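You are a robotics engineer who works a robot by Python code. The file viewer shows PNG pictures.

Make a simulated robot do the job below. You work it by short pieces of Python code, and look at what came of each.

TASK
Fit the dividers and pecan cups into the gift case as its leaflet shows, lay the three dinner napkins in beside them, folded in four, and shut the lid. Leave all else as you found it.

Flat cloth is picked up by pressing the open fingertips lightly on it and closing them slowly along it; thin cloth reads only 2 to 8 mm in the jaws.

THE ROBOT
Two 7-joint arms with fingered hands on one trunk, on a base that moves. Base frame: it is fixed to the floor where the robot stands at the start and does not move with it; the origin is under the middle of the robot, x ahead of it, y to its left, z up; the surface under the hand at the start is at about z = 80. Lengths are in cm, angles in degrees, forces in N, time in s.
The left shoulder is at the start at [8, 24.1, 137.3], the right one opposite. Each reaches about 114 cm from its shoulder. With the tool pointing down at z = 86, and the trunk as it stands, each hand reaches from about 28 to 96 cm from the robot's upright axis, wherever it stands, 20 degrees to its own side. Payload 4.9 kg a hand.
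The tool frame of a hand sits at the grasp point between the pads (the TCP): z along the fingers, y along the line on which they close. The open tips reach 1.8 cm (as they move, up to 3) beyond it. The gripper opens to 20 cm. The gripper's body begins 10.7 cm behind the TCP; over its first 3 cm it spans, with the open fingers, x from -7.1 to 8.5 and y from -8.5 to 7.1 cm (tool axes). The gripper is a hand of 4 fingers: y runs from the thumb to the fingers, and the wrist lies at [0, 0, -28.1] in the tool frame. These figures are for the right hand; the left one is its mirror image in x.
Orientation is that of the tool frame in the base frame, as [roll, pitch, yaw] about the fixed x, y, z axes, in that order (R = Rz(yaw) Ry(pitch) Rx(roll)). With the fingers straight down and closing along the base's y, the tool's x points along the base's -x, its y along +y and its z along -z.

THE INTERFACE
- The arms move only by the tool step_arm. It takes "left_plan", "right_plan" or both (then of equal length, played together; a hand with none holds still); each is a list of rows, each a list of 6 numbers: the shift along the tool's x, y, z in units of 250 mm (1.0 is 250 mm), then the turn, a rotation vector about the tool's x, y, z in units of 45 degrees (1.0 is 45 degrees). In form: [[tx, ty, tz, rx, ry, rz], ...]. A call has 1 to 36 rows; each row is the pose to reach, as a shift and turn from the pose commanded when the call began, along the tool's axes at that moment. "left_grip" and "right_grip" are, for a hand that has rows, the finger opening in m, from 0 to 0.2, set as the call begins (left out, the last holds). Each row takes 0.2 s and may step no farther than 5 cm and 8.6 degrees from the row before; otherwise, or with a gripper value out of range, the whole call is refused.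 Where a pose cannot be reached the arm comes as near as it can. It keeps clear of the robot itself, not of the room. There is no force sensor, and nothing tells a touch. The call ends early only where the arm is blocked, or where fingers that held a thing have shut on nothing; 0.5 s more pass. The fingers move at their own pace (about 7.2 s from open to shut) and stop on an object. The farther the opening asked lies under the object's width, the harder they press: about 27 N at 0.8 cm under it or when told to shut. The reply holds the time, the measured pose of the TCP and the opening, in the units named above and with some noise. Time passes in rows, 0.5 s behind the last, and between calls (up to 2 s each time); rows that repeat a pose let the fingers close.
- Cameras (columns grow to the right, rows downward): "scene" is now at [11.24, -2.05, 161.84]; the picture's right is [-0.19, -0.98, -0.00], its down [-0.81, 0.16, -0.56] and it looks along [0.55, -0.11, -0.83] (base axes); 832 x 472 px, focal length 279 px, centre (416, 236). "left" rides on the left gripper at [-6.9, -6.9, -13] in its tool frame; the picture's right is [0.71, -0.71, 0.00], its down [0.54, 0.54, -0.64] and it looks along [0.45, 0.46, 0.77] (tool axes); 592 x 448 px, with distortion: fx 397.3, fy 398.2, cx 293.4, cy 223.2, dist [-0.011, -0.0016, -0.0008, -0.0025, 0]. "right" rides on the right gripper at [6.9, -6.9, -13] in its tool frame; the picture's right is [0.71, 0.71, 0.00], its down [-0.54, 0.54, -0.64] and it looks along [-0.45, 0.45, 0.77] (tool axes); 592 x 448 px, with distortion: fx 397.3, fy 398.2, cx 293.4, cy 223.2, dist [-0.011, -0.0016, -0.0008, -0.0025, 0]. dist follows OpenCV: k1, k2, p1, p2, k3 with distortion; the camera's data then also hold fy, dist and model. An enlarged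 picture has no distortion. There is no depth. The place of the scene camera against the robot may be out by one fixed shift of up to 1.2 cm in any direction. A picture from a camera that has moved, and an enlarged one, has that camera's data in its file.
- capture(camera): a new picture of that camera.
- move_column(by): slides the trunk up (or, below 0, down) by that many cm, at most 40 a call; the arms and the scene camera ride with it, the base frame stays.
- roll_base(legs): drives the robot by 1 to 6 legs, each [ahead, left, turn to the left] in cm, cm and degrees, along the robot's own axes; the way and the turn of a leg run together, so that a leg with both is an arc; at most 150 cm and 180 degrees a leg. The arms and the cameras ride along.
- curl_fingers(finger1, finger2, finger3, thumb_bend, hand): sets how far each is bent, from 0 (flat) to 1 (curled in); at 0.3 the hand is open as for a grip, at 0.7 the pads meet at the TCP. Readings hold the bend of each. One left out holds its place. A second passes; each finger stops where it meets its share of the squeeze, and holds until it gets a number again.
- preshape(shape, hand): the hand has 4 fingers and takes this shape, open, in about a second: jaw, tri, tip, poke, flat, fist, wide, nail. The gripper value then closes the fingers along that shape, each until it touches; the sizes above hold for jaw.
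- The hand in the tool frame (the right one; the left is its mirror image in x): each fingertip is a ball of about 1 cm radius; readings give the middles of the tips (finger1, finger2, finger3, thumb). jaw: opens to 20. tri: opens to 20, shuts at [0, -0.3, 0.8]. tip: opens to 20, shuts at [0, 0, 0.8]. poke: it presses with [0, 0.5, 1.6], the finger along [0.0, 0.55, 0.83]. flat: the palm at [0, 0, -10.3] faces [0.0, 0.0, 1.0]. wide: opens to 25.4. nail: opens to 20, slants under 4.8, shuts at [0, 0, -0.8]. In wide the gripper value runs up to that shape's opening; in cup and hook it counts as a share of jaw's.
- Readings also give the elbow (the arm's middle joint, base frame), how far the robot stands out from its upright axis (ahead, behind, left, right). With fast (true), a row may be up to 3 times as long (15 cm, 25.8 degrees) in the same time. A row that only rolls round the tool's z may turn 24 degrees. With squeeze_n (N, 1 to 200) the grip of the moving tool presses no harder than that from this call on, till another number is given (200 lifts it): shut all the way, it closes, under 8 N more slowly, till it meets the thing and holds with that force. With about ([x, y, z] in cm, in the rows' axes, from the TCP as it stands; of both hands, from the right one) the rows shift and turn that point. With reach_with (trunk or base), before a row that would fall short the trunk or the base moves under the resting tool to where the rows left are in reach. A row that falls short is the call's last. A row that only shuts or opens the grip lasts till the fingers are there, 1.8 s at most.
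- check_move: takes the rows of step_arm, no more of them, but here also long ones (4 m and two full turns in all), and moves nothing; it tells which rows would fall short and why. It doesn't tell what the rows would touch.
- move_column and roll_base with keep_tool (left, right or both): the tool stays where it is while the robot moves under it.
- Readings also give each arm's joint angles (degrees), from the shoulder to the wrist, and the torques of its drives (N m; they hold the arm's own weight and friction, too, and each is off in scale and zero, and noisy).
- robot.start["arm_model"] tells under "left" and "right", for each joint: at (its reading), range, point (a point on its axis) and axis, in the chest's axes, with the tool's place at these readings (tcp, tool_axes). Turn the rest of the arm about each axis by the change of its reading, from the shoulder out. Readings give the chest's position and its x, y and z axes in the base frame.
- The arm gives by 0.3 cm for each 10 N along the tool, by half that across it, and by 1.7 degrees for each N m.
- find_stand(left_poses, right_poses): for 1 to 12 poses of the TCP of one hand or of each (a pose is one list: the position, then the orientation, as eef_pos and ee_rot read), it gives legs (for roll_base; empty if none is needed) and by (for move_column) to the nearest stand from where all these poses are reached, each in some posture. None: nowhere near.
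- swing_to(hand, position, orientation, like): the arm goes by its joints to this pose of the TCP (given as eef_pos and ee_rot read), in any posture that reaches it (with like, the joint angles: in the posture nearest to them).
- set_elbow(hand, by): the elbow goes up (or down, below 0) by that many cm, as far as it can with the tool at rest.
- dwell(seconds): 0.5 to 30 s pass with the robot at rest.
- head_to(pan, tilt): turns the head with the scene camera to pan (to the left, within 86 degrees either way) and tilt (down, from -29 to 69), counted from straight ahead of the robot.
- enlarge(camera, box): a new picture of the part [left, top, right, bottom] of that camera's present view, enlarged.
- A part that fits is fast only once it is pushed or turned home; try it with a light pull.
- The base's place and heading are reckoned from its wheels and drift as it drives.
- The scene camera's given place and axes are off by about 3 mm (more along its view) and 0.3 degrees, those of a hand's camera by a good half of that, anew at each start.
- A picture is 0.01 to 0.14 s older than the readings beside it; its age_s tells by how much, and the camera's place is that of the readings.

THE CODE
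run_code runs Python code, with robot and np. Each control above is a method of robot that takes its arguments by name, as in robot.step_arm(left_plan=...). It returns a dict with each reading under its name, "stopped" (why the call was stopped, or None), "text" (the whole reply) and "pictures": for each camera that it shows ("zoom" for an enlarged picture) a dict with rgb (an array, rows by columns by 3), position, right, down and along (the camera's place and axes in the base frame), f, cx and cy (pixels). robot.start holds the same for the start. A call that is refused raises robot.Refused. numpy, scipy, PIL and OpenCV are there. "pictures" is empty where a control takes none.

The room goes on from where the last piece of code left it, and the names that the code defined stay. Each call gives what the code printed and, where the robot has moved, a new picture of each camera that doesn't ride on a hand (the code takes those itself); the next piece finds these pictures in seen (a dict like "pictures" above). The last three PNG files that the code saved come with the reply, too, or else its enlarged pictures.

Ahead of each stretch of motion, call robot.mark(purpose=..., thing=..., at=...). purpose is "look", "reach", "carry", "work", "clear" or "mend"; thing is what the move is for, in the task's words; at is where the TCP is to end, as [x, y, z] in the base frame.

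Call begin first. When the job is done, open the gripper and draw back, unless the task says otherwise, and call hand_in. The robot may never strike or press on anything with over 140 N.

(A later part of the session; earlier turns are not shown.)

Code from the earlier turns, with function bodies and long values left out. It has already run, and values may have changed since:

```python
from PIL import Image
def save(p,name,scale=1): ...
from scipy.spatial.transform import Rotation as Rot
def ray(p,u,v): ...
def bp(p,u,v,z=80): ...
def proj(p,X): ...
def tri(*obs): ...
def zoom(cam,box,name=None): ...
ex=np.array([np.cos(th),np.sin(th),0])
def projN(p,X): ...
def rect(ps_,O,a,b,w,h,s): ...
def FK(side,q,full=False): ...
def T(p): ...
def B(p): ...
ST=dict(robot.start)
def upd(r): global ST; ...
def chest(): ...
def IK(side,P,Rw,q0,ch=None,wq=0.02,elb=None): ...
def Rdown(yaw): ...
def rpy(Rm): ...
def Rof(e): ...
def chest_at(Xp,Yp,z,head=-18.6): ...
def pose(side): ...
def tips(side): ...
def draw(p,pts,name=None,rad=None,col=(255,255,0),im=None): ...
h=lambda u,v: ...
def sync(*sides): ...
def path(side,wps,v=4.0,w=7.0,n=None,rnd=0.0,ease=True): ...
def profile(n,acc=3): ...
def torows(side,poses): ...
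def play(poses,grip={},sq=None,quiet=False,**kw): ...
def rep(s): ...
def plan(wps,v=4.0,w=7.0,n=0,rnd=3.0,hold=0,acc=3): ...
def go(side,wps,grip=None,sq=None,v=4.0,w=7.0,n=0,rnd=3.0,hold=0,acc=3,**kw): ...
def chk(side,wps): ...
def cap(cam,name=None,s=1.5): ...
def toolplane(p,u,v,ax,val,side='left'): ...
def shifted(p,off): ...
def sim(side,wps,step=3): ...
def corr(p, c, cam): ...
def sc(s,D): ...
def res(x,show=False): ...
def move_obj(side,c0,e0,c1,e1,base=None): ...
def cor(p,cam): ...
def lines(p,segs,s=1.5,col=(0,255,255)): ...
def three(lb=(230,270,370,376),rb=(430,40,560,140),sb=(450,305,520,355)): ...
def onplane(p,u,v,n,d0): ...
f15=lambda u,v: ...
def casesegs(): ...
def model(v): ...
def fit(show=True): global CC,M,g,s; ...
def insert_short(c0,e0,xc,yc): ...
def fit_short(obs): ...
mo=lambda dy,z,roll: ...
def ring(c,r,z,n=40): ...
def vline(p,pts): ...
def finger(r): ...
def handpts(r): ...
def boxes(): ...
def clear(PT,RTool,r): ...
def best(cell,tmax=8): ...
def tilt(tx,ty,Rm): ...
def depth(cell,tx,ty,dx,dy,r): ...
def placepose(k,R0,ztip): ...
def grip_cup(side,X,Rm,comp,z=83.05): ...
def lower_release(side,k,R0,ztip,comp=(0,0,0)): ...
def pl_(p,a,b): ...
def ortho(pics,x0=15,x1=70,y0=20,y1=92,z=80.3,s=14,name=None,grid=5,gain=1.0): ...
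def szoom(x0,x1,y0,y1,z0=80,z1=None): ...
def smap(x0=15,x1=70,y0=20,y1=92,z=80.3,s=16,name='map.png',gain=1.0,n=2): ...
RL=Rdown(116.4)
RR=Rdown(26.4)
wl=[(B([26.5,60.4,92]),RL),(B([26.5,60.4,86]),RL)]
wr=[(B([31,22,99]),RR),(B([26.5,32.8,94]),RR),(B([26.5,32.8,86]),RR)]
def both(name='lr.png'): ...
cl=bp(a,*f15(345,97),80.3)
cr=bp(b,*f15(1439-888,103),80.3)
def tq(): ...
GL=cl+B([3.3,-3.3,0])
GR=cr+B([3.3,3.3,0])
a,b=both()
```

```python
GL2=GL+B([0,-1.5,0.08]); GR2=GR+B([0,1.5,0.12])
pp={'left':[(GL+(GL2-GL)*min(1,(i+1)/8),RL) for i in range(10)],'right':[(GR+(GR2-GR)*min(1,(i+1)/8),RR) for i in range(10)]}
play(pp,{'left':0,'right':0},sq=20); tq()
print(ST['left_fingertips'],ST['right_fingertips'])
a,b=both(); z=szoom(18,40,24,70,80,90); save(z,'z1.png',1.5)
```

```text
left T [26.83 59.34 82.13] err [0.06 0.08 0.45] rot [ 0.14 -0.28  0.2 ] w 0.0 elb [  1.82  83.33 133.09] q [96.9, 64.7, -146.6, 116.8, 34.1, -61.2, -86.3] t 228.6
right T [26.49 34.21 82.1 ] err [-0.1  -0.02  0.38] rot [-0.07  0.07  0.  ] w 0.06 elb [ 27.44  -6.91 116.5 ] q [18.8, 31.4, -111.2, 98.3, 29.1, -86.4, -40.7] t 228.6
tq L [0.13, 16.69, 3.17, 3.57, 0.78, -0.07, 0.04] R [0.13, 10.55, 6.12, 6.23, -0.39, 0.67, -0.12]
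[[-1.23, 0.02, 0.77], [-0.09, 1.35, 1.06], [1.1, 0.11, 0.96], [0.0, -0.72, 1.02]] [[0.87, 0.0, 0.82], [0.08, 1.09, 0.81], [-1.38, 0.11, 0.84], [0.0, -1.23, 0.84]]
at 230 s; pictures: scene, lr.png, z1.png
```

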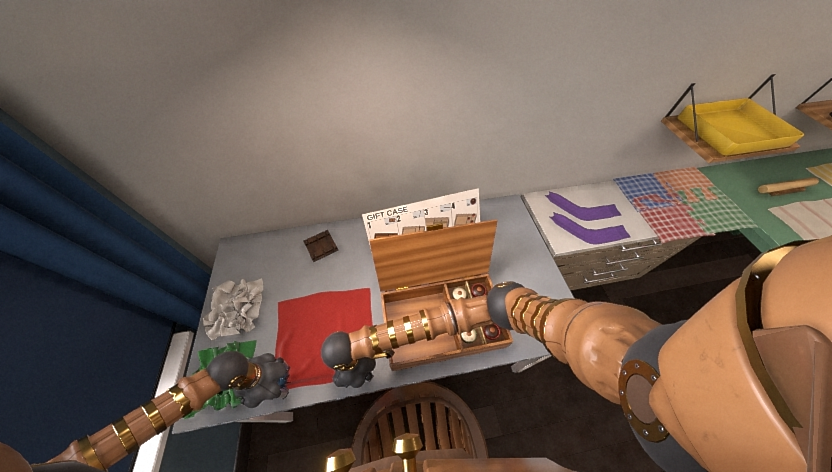

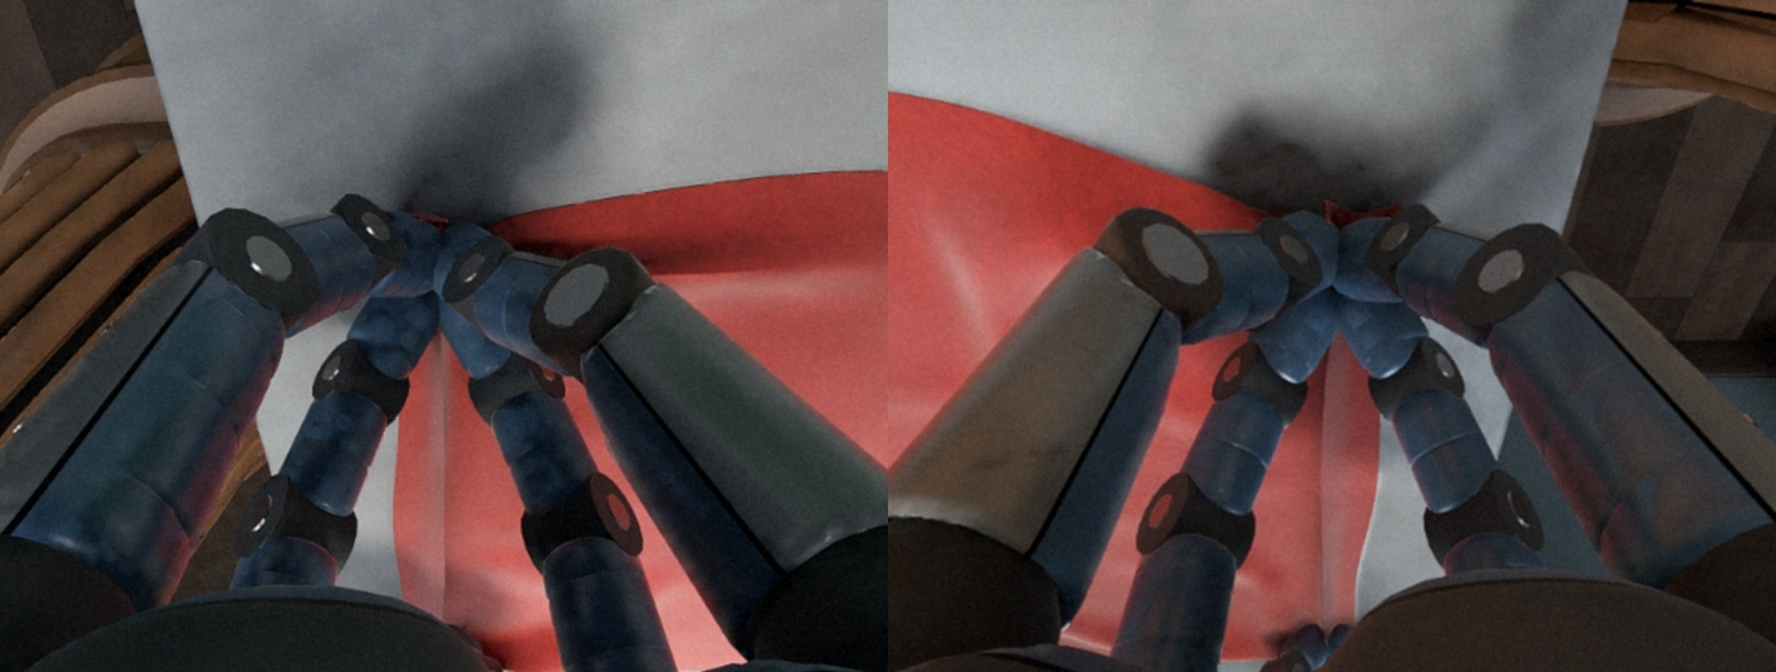

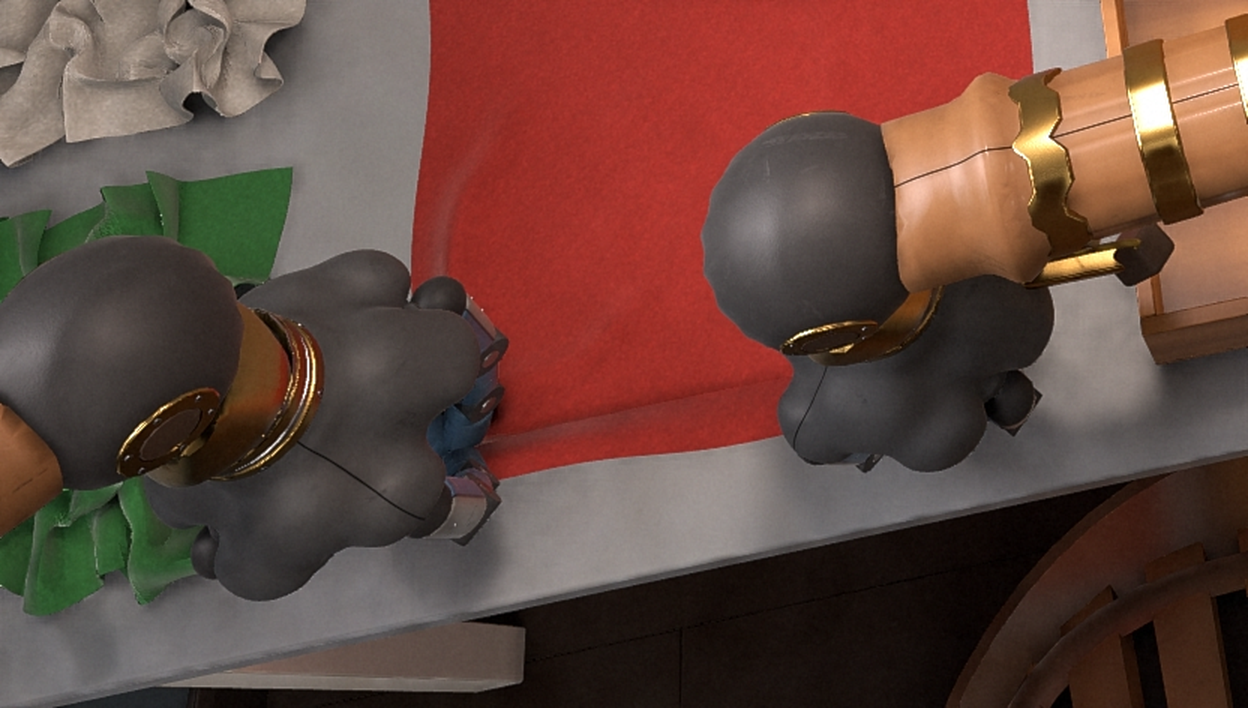

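```python
robot.mark(purpose='work',thing='red napkin',at=list(B([33,60,83])))
play(plan({'left':[(GL2+B([0.5,0,6]),RL)],'right':[(GR2+B([0.5,0,6]),RR)]},v=1.5,acc=2))
print(ST['left_fingertips'],ST['right_fingertips'])
a,b=both(); z=szoom(18,60,24,70,80,90); save(z,'z1.png',1.5)
```

```text
left T [27.16 59.33 87.72] err [-0.1   0.08  0.04] rot [-0.07  0.07  0.2 ] w 0.0 elb [  1.31  84.85 136.  ] q [97.6, 68.7, -143.5, 124.4, 37.3, -65.6, -85.6] t 232.0
right T [27.08 34.2  87.65] err [-0.02 -0.03 -0.07] rot [-0.07  0.07  0.  ] w 0.03 elb [ 28.77  -7.41 117.2 ] q [19.2, 33.4, -108.9, 105.5, 31.4, -92.9, -39.4] t 232.0
[[-1.06, 0.03, 0.71], [-0.1, 1.22, 0.92], [1.06, -0.02, 1.01], [-0.03, -0.84, 0.91]] [[0.84, -0.16, 0.78], [0.07, 1.01, 0.78], [-1.33, 0.08, 0.92], [0.0, -1.23, 0.84]]
at 232 s; pictures: scene, lr.png, z1.png
```

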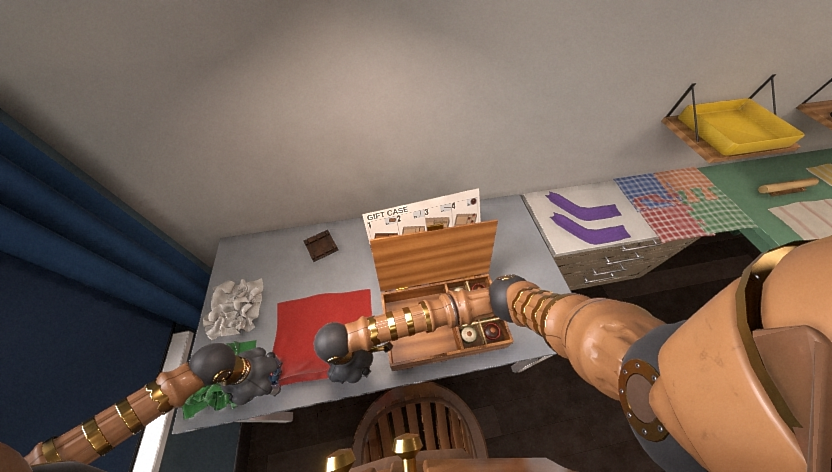

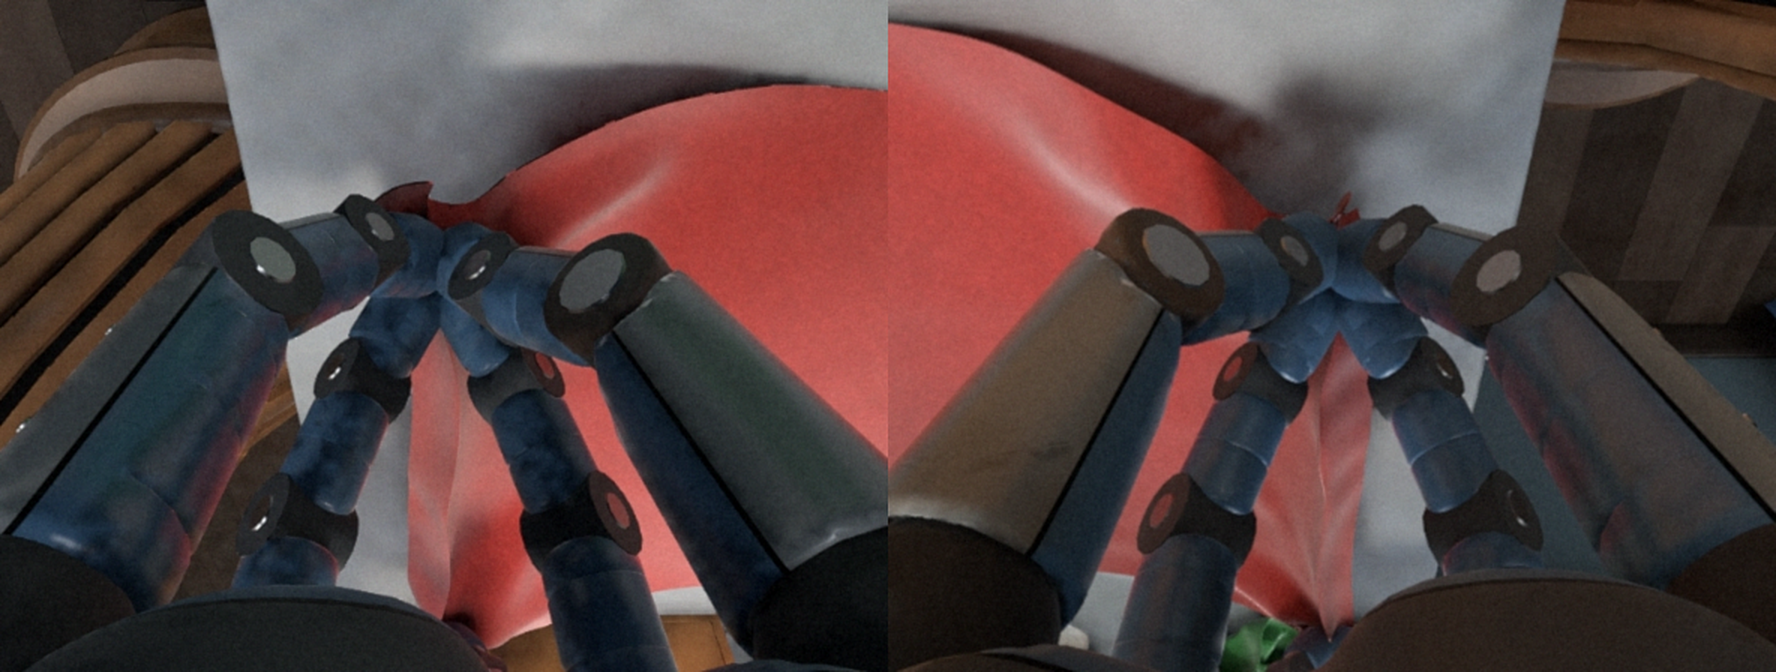

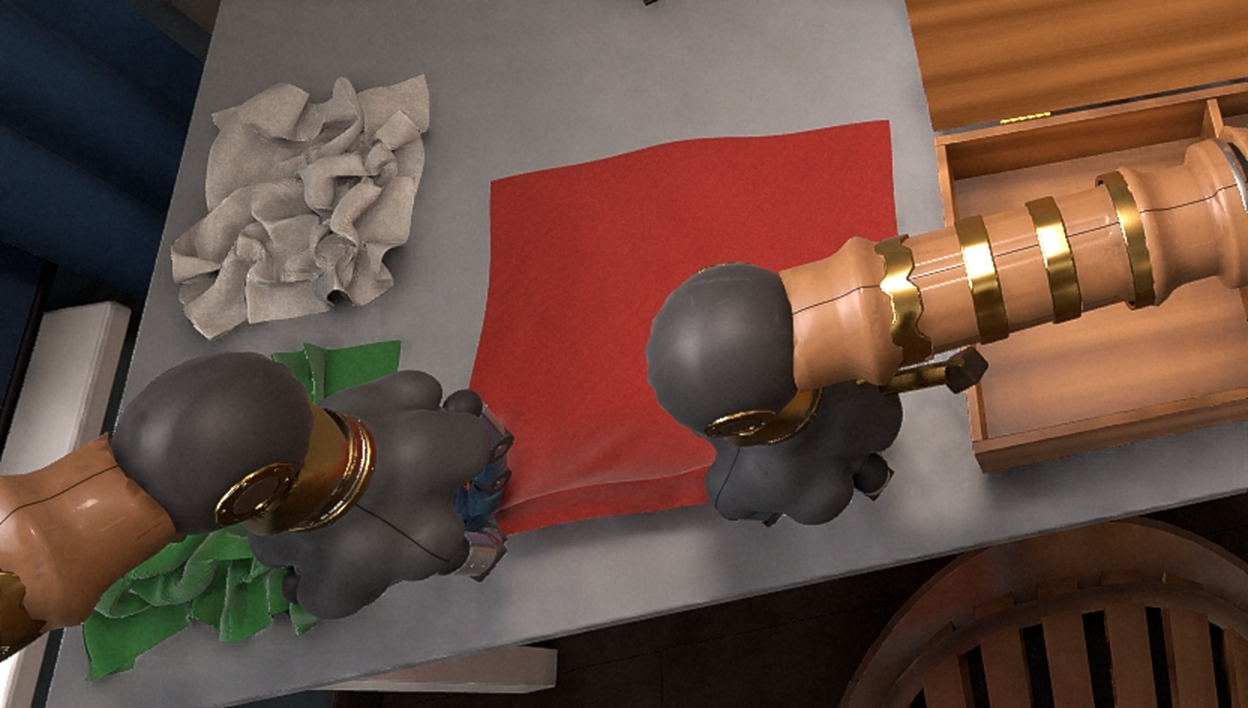

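```python
def two(wps,yc,half,RL_=None,RR_=None):
    return {'left':[(B([x,yc+half,z]),RL_ if RL_ is not None else RL) for x,z in wps],'right':[(B([x,yc-half,z]),RR_ if RR_ is not None else RR) for x,z in wps]}
w=two([(31,100),(31,115)],47.2,13.1)
chk('left',w['left']); chk('right',w['right'])
play(plan(w,v=2.5,acc=3))
a,b=both(); z=szoom(18,50,24,70,80,115); save(z,'z1.png',1.5)
```

```text
every row is in reach
left fingertips at the last pose, as now bent (base frame): [[48.0, 48.3, 114.2], [47.4, 46.9, 114.1], [49.0, 46.3, 114.0], [49.2, 47.7, 114.1]]
every row is in reach
right fingertips at the last pose, as now bent (base frame): [[39.6, 22.1, 114.1], [39.7, 23.4, 114.1], [41.4, 23.2, 114.0], [40.8, 21.4, 114.0]]
left T [ 30.89  60.25 115.06] err [-0.11 -0.05  0.06] rot [-0.21  0.07  0.1 ] w 0.0 elb [  2.65  89.31 152.8 ] q [96.8, 88.8, -113.2, 147.2, 69.5, -78.6, -82.9] t 235.6
right T [ 30.98  34.24 114.99] err [-0.02  0.14 -0.01] rot [-0.  -0.   0.1] w 0.03 elb [ 46.72  -4.01 138.  ] q [6.8, 67.5, -94.5, 125.4, 68.8, -99.2, -16.7] t 235.6
at 237 s; pictures: scene, lr.png, z1.png
```

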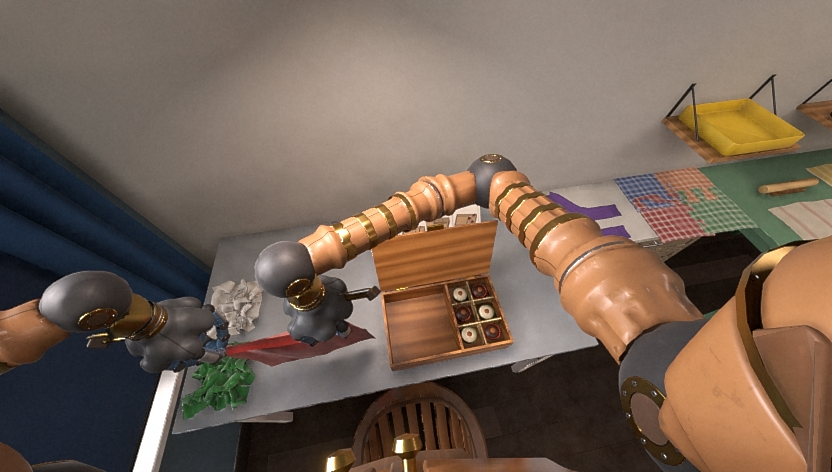

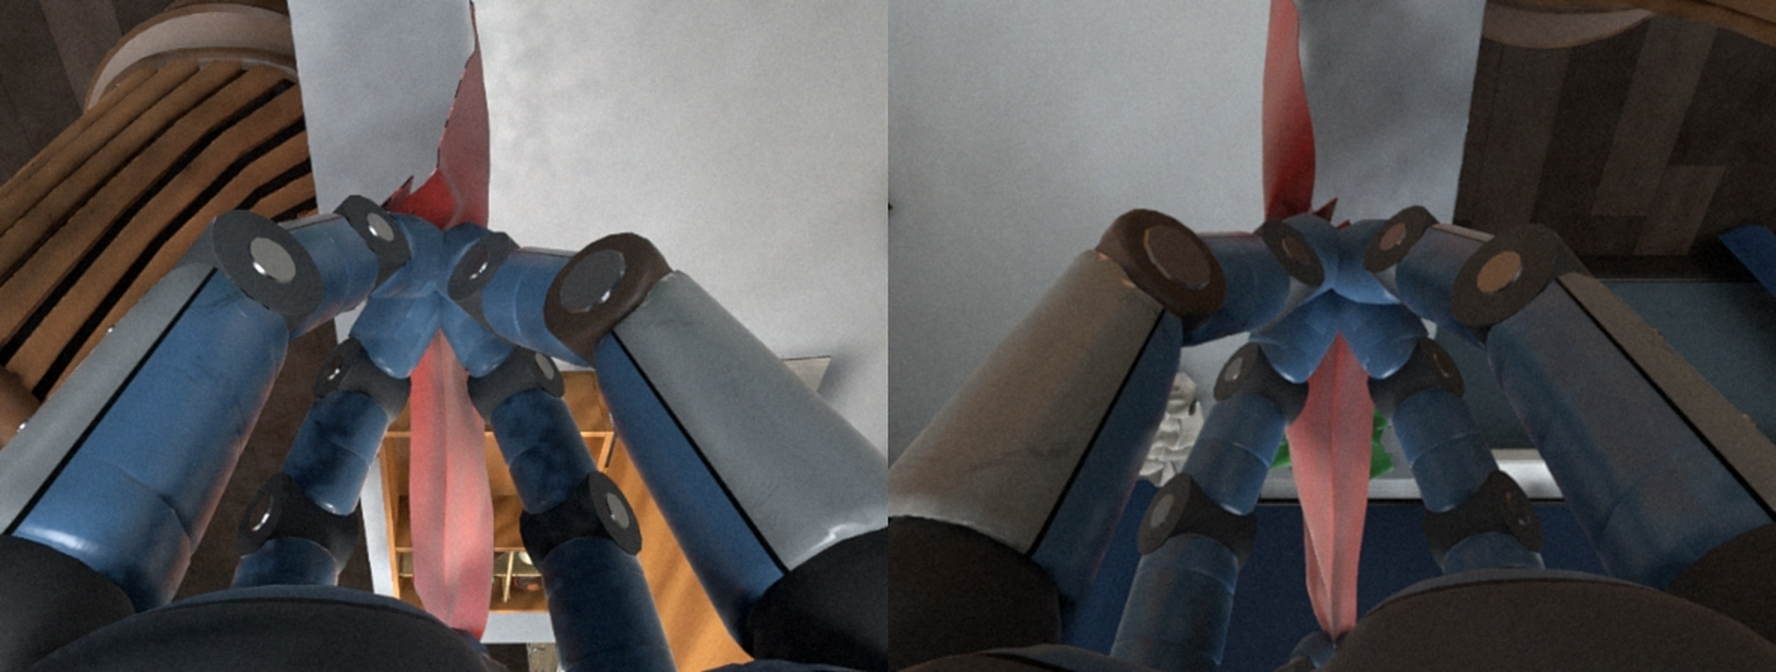

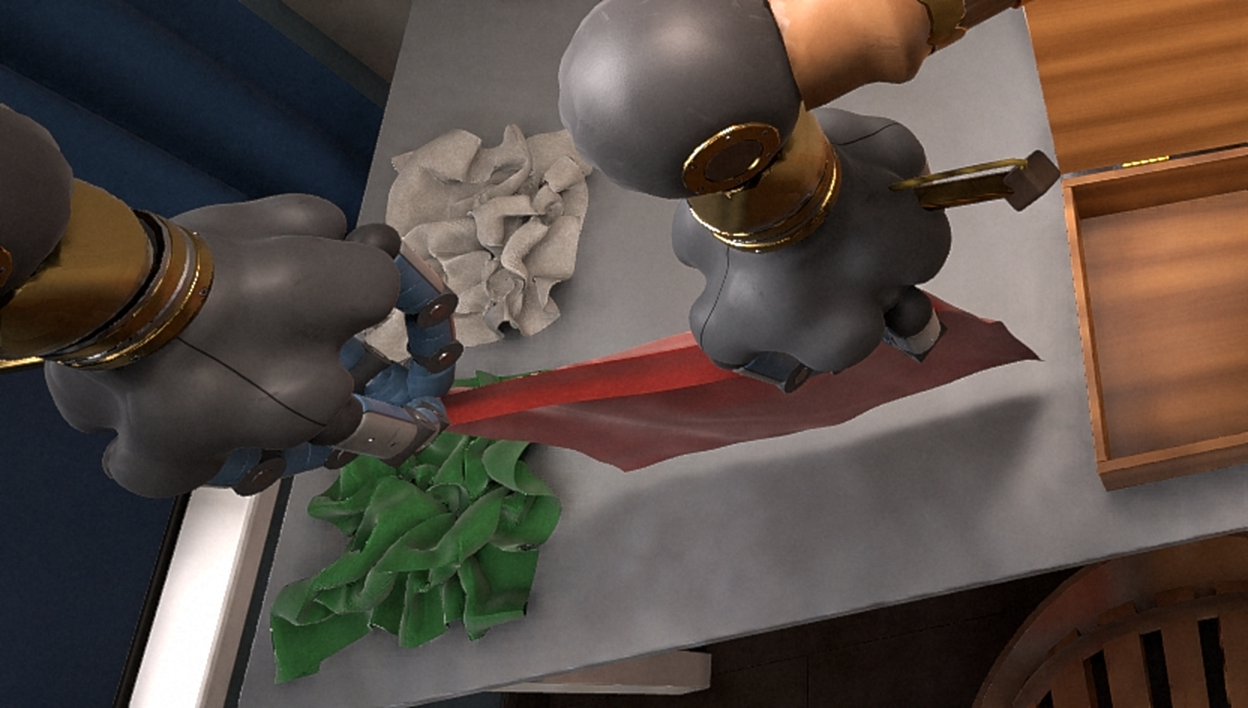

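```python
print(T(onplane(z,*f15(1040,358),ex,32.3)),T(onplane(z,*f15(627,471),ex,32.3)))
w=two([(30.3,113),(32.5,110.3),(49.5,95.3)],47.8,13.1)
play(plan(w,v=1.6,acc=3,rnd=0.8))
a,b=both(); pics=smap(20,65,20,75,name='map.png')
```

```text
[32.3  27.42 93.54] [32.3  61.42 83.6 ]
left T [49.47 60.87 95.41] err [-0.03 -0.03  0.11] rot [-0.21  0.07  0.2 ] w 0.0 elb [ 18.54  84.11 139.4 ] q [75.0, 71.7, -119.0, 109.0, 61.7, -70.3, -91.8] t 241.2
right T [49.42 34.89 95.32] err [-0.08  0.19  0.02] rot [-0.    0.14  0.1 ] w 0.0 elb [ 44.48  -5.5  133.5 ] q [9.2, 61.9, -103.1, 91.1, 61.0, -78.9, -46.3] t 241.2
at 242 s; pictures: scene, lr.png, map.png
```

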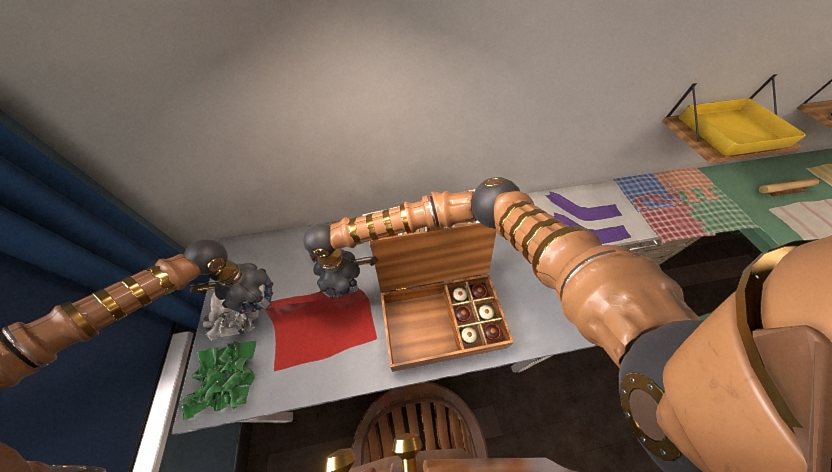

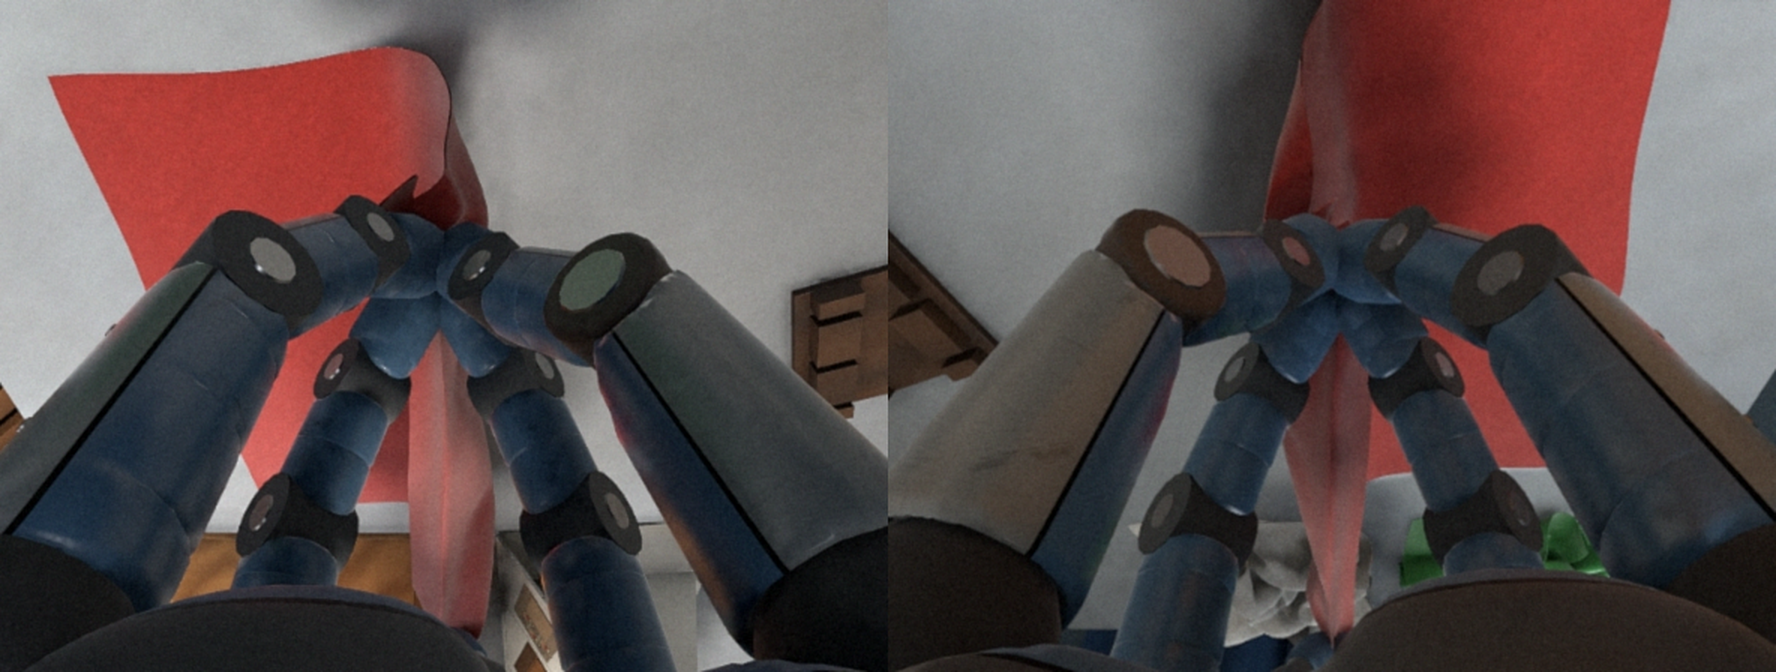

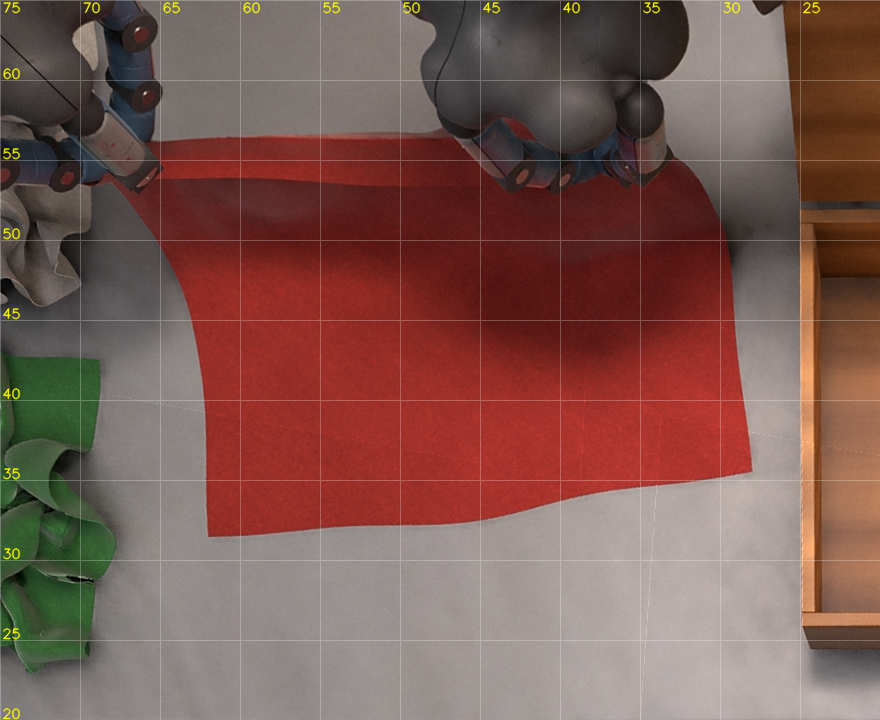

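```python
def yaw(d,Rm): return Rot.from_euler('z',d,degrees=True).as_matrix()@Rm
RL6=yaw(6,RL); RR6=yaw(6,RR)
u=np.array([np.cos(np.radians(6.5)),np.sin(np.radians(6.5)),0]); v=np.array([-u[1],u[0],0])
cL=np.array([31.5,62.0,0]); cR=np.array([35.5,28.0,0])
tL=cL+3.3*u-3.3*v; tR=cR+3.3*u+3.3*v
dL=tL+1.6*u-0.8*v; dR=tR+1.6*u+0.8*v; print(dL,dR,np.linalg.norm(dL-dR))
Z=lambda p,z:B([p[0],p[1],z])
w={'left':[(Z(dL+8.5*u,92.8),RL6),(Z(dL+3*u,89),RL6),(Z(dL-0.5*u,85.3),RL6)],'right':[(Z(dR+8.0*u,92.8),RR6),(Z(dR+3*u,89),RR6),(Z(dR-0.5*u,85.3),RR6)]}
play(plan(w,v=1.5,acc=3,rnd=1.0))
a,b=both(); pics=smap(20,65,20,75,name='map.png')
```

```text
[36.83 58.48  0.  ] [39.9  32.63  0.  ] 26.03455785012605
left T [36.2  58.45 85.25] err [-0.14  0.02 -0.05] rot [-0.06 -0.08  0.3 ] w 0.0 elb [  9.5   83.39 133.5 ] q [86.5, 64.6, -135.8, 114.0, 43.6, -65.3, -80.4] t 244.9
right T [39.41 32.67 85.23] err [ 0.    0.09 -0.07] rot [-0.08  0.06 -0.1 ] w 0.0 elb [ 40.69  -6.46 127.7 ] q [11.3, 54.0, -113.6, 93.8, 50.5, -73.5, -43.9] t 244.9
at 245 s; pictures: scene, lr.png, map.png
```

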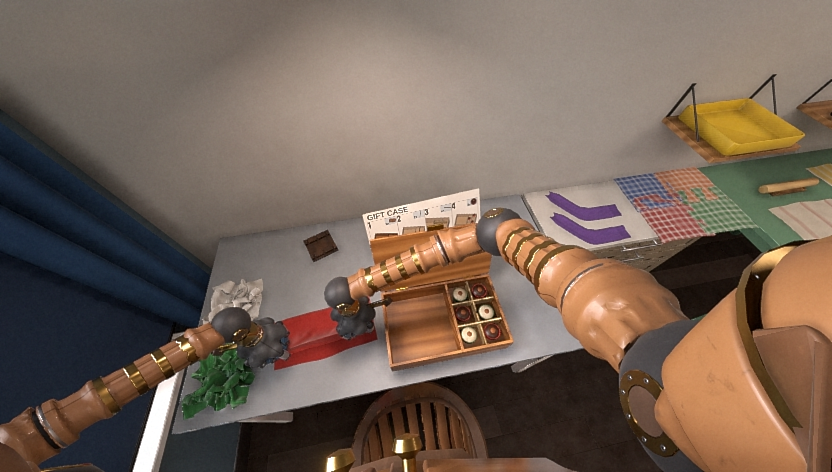

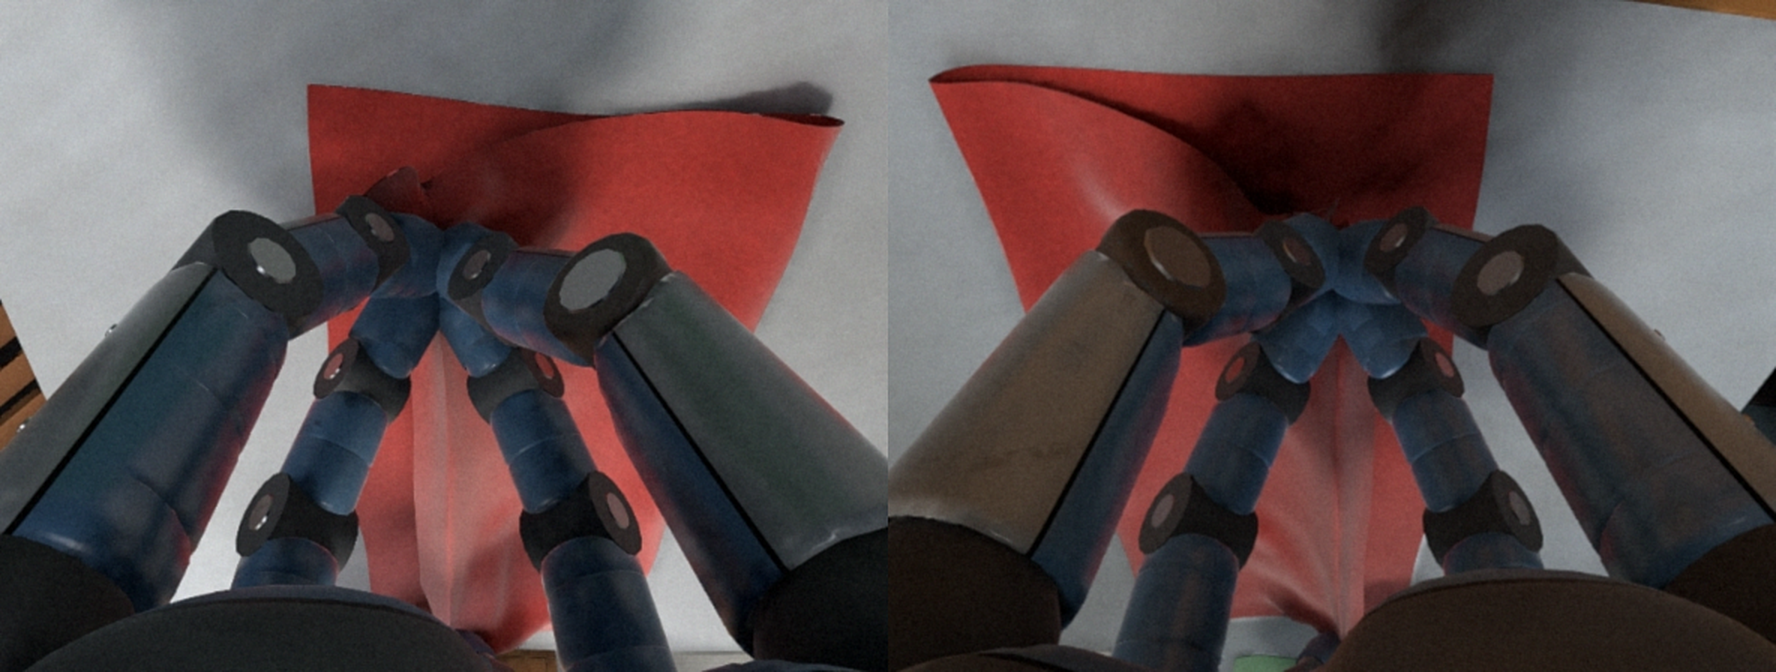

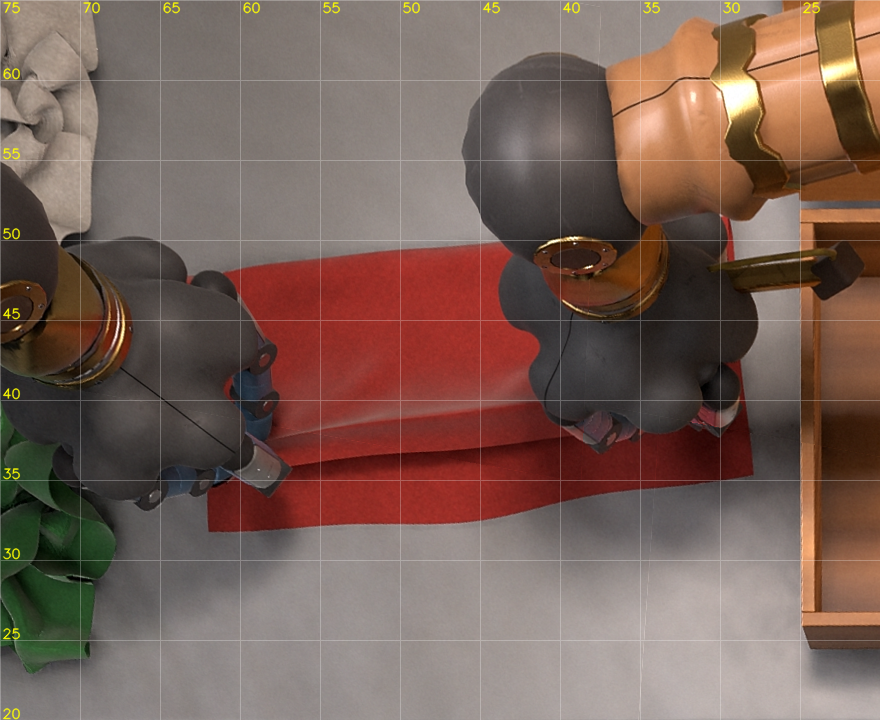

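```python
play(plan({'left':[(Z(dL-0.3*u,83.5),RL6),(Z(dL,82.2),RL6)],'right':[(Z(dR-0.3*u,83.5),RR6),(Z(dR,82.2),RR6)]},v=1.0,acc=2,rnd=0.3)); tq()
k=[min(1,(i+1)/8.5) for i in range(9)]
pp={'left':[(Z(dL+(tL-dL)*t,82.2-0.2*t),RL6) for t in k],'right':[(Z(dR+(tR-dR)*t,82.2-0.2*t),RR6) for t in k]}
play(pp,{'left':5.0,'right':5.0}); tq()
a,b=both()
```

```text
left T [36.7  58.41 82.55] err [-0.13 -0.08  0.35] rot [-0.08  0.06  0.2 ] w 0.0 elb [ 10.36  82.41 132.1 ] q [85.1, 62.5, -136.4, 109.4, 43.2, -63.1, -81.4] t 246.4
right T [39.73 32.67 82.33] err [-0.17  0.04  0.13] rot [-0.01  0.14 -0.  ] w 0.0 elb [ 39.96  -5.55 126.9 ] q [10.0, 52.6, -114.4, 89.2, 50.2, -70.3, -45.6] t 246.4
tq L [-0.56, 20.83, 7.02, 1.51, -0.38, -0.38, -0.14] R [1.9, 22.31, 9.07, 3.68, -0.34, -0.59, -0.07]
left T [35.09 59.17 82.02] err [-0.06  0.08  0.02] rot [ 0.08 -0.06  0.2 ] w 4.98 elb [  9.06  82.81 132.4 ] q [87.0, 63.1, -138.5, 110.2, 41.8, -61.9, -81.2] t 248.5
right T [38.37 31.64 81.99] err [-0.03 -0.01 -0.01] rot [-0.28 -0.03  0.  ] w 5.07 elb [ 39.58  -6.62 126.5 ] q [11.7, 52.2, -116.2, 91.5, 48.5, -70.7, -43.9] t 248.5
tq L [-0.82, 19.62, 7.58, 5.18, 0.48, -0.2, -0.04] R [0.76, 21.08, 10.71, 6.02, 0.09, -0.05, 0.07]
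at 249 s; pictures: scene, lr.png
```

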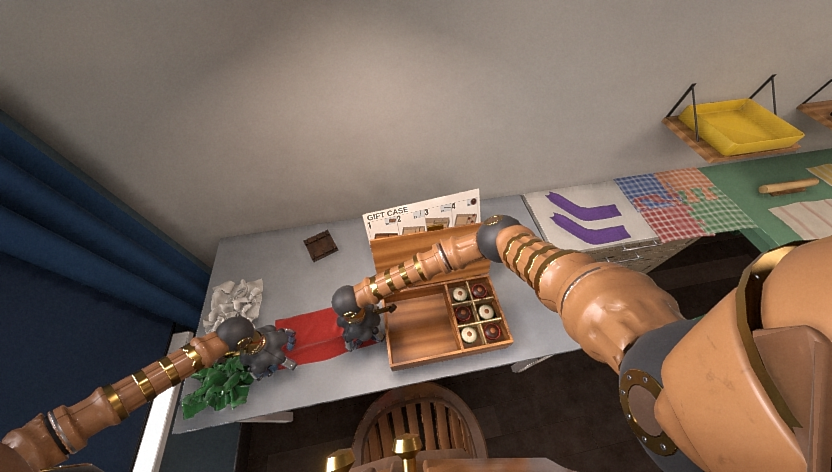

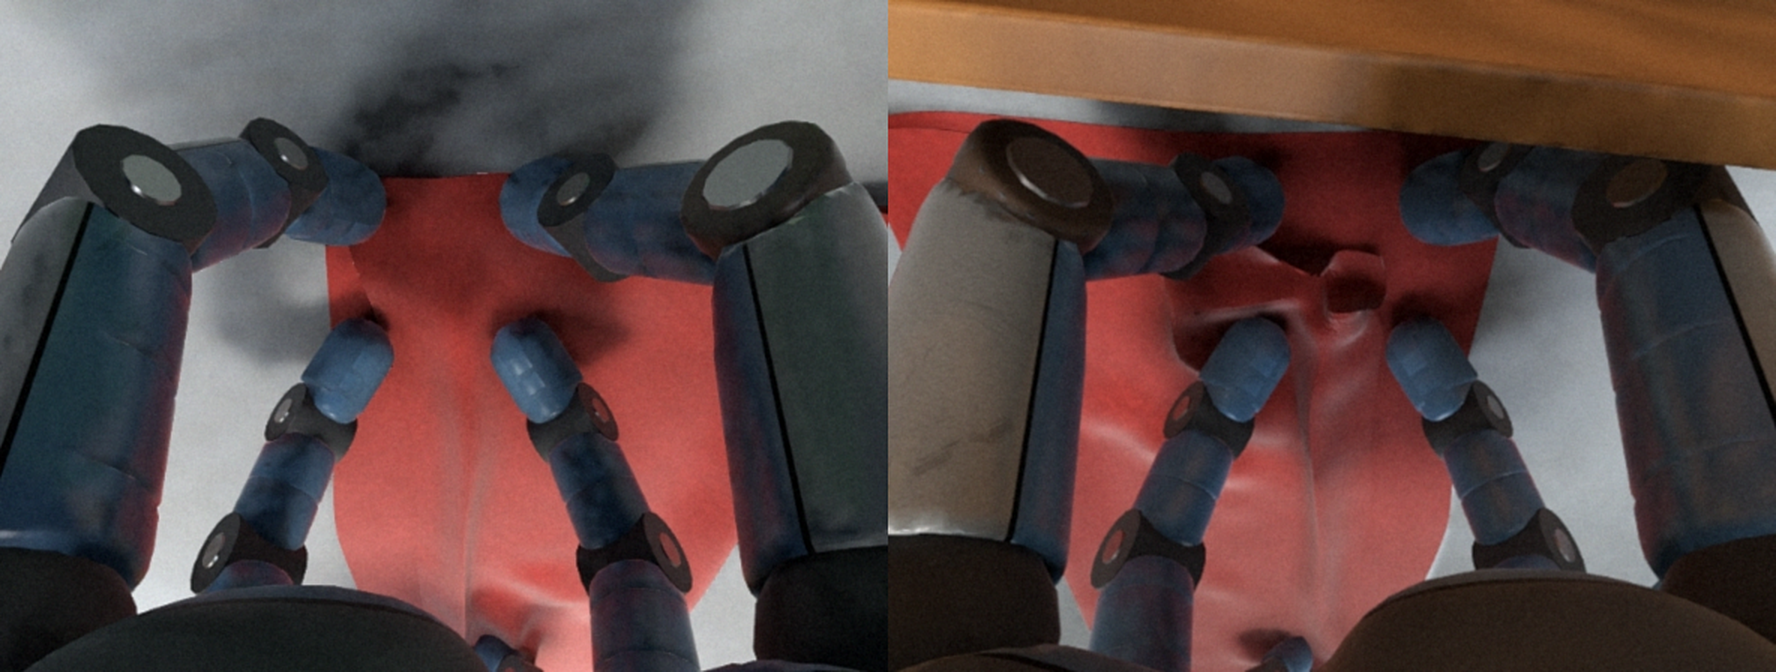

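```python
robot.mark(purpose='clear',thing='red napkin',at=list(Z(tR,89)))
play(plan({'left':[(Z(tL,86),RL6),(Z(tL+2*v+3*u,94),RL6)],'right':[(Z(tR,85),RR6),(Z(tR+1.5*v,89),RR6)]},v=2,acc=2,rnd=0.5))
a,b=both(); pics=smap(25,58,22,70,name='map.png',s=22)
zb=cor(zoom('right',(150,20,450,250)),'right'); save(zb,'z1.png',2)
```

```text
left T [37.83 61.52 93.96] err [-0.07  0.1  -0.04] rot [-0.06 -0.08  0.2 ] w 4.98 elb [  9.18  86.23 139.5 ] q [87.6, 72.6, -129.3, 121.3, 52.1, -68.8, -82.1] t 250.6
right T [38.28 33.18 88.91] err [ 0.04  0.04 -0.09] rot [-0.22  0.05 -0.1 ] w 5.07 elb [ 41.38  -6.65 128.8 ] q [11.5, 55.5, -112.2, 98.9, 51.4, -77.4, -41.2] t 250.6
at 251 s; pictures: scene, lr.png, map.png, z1.png
```

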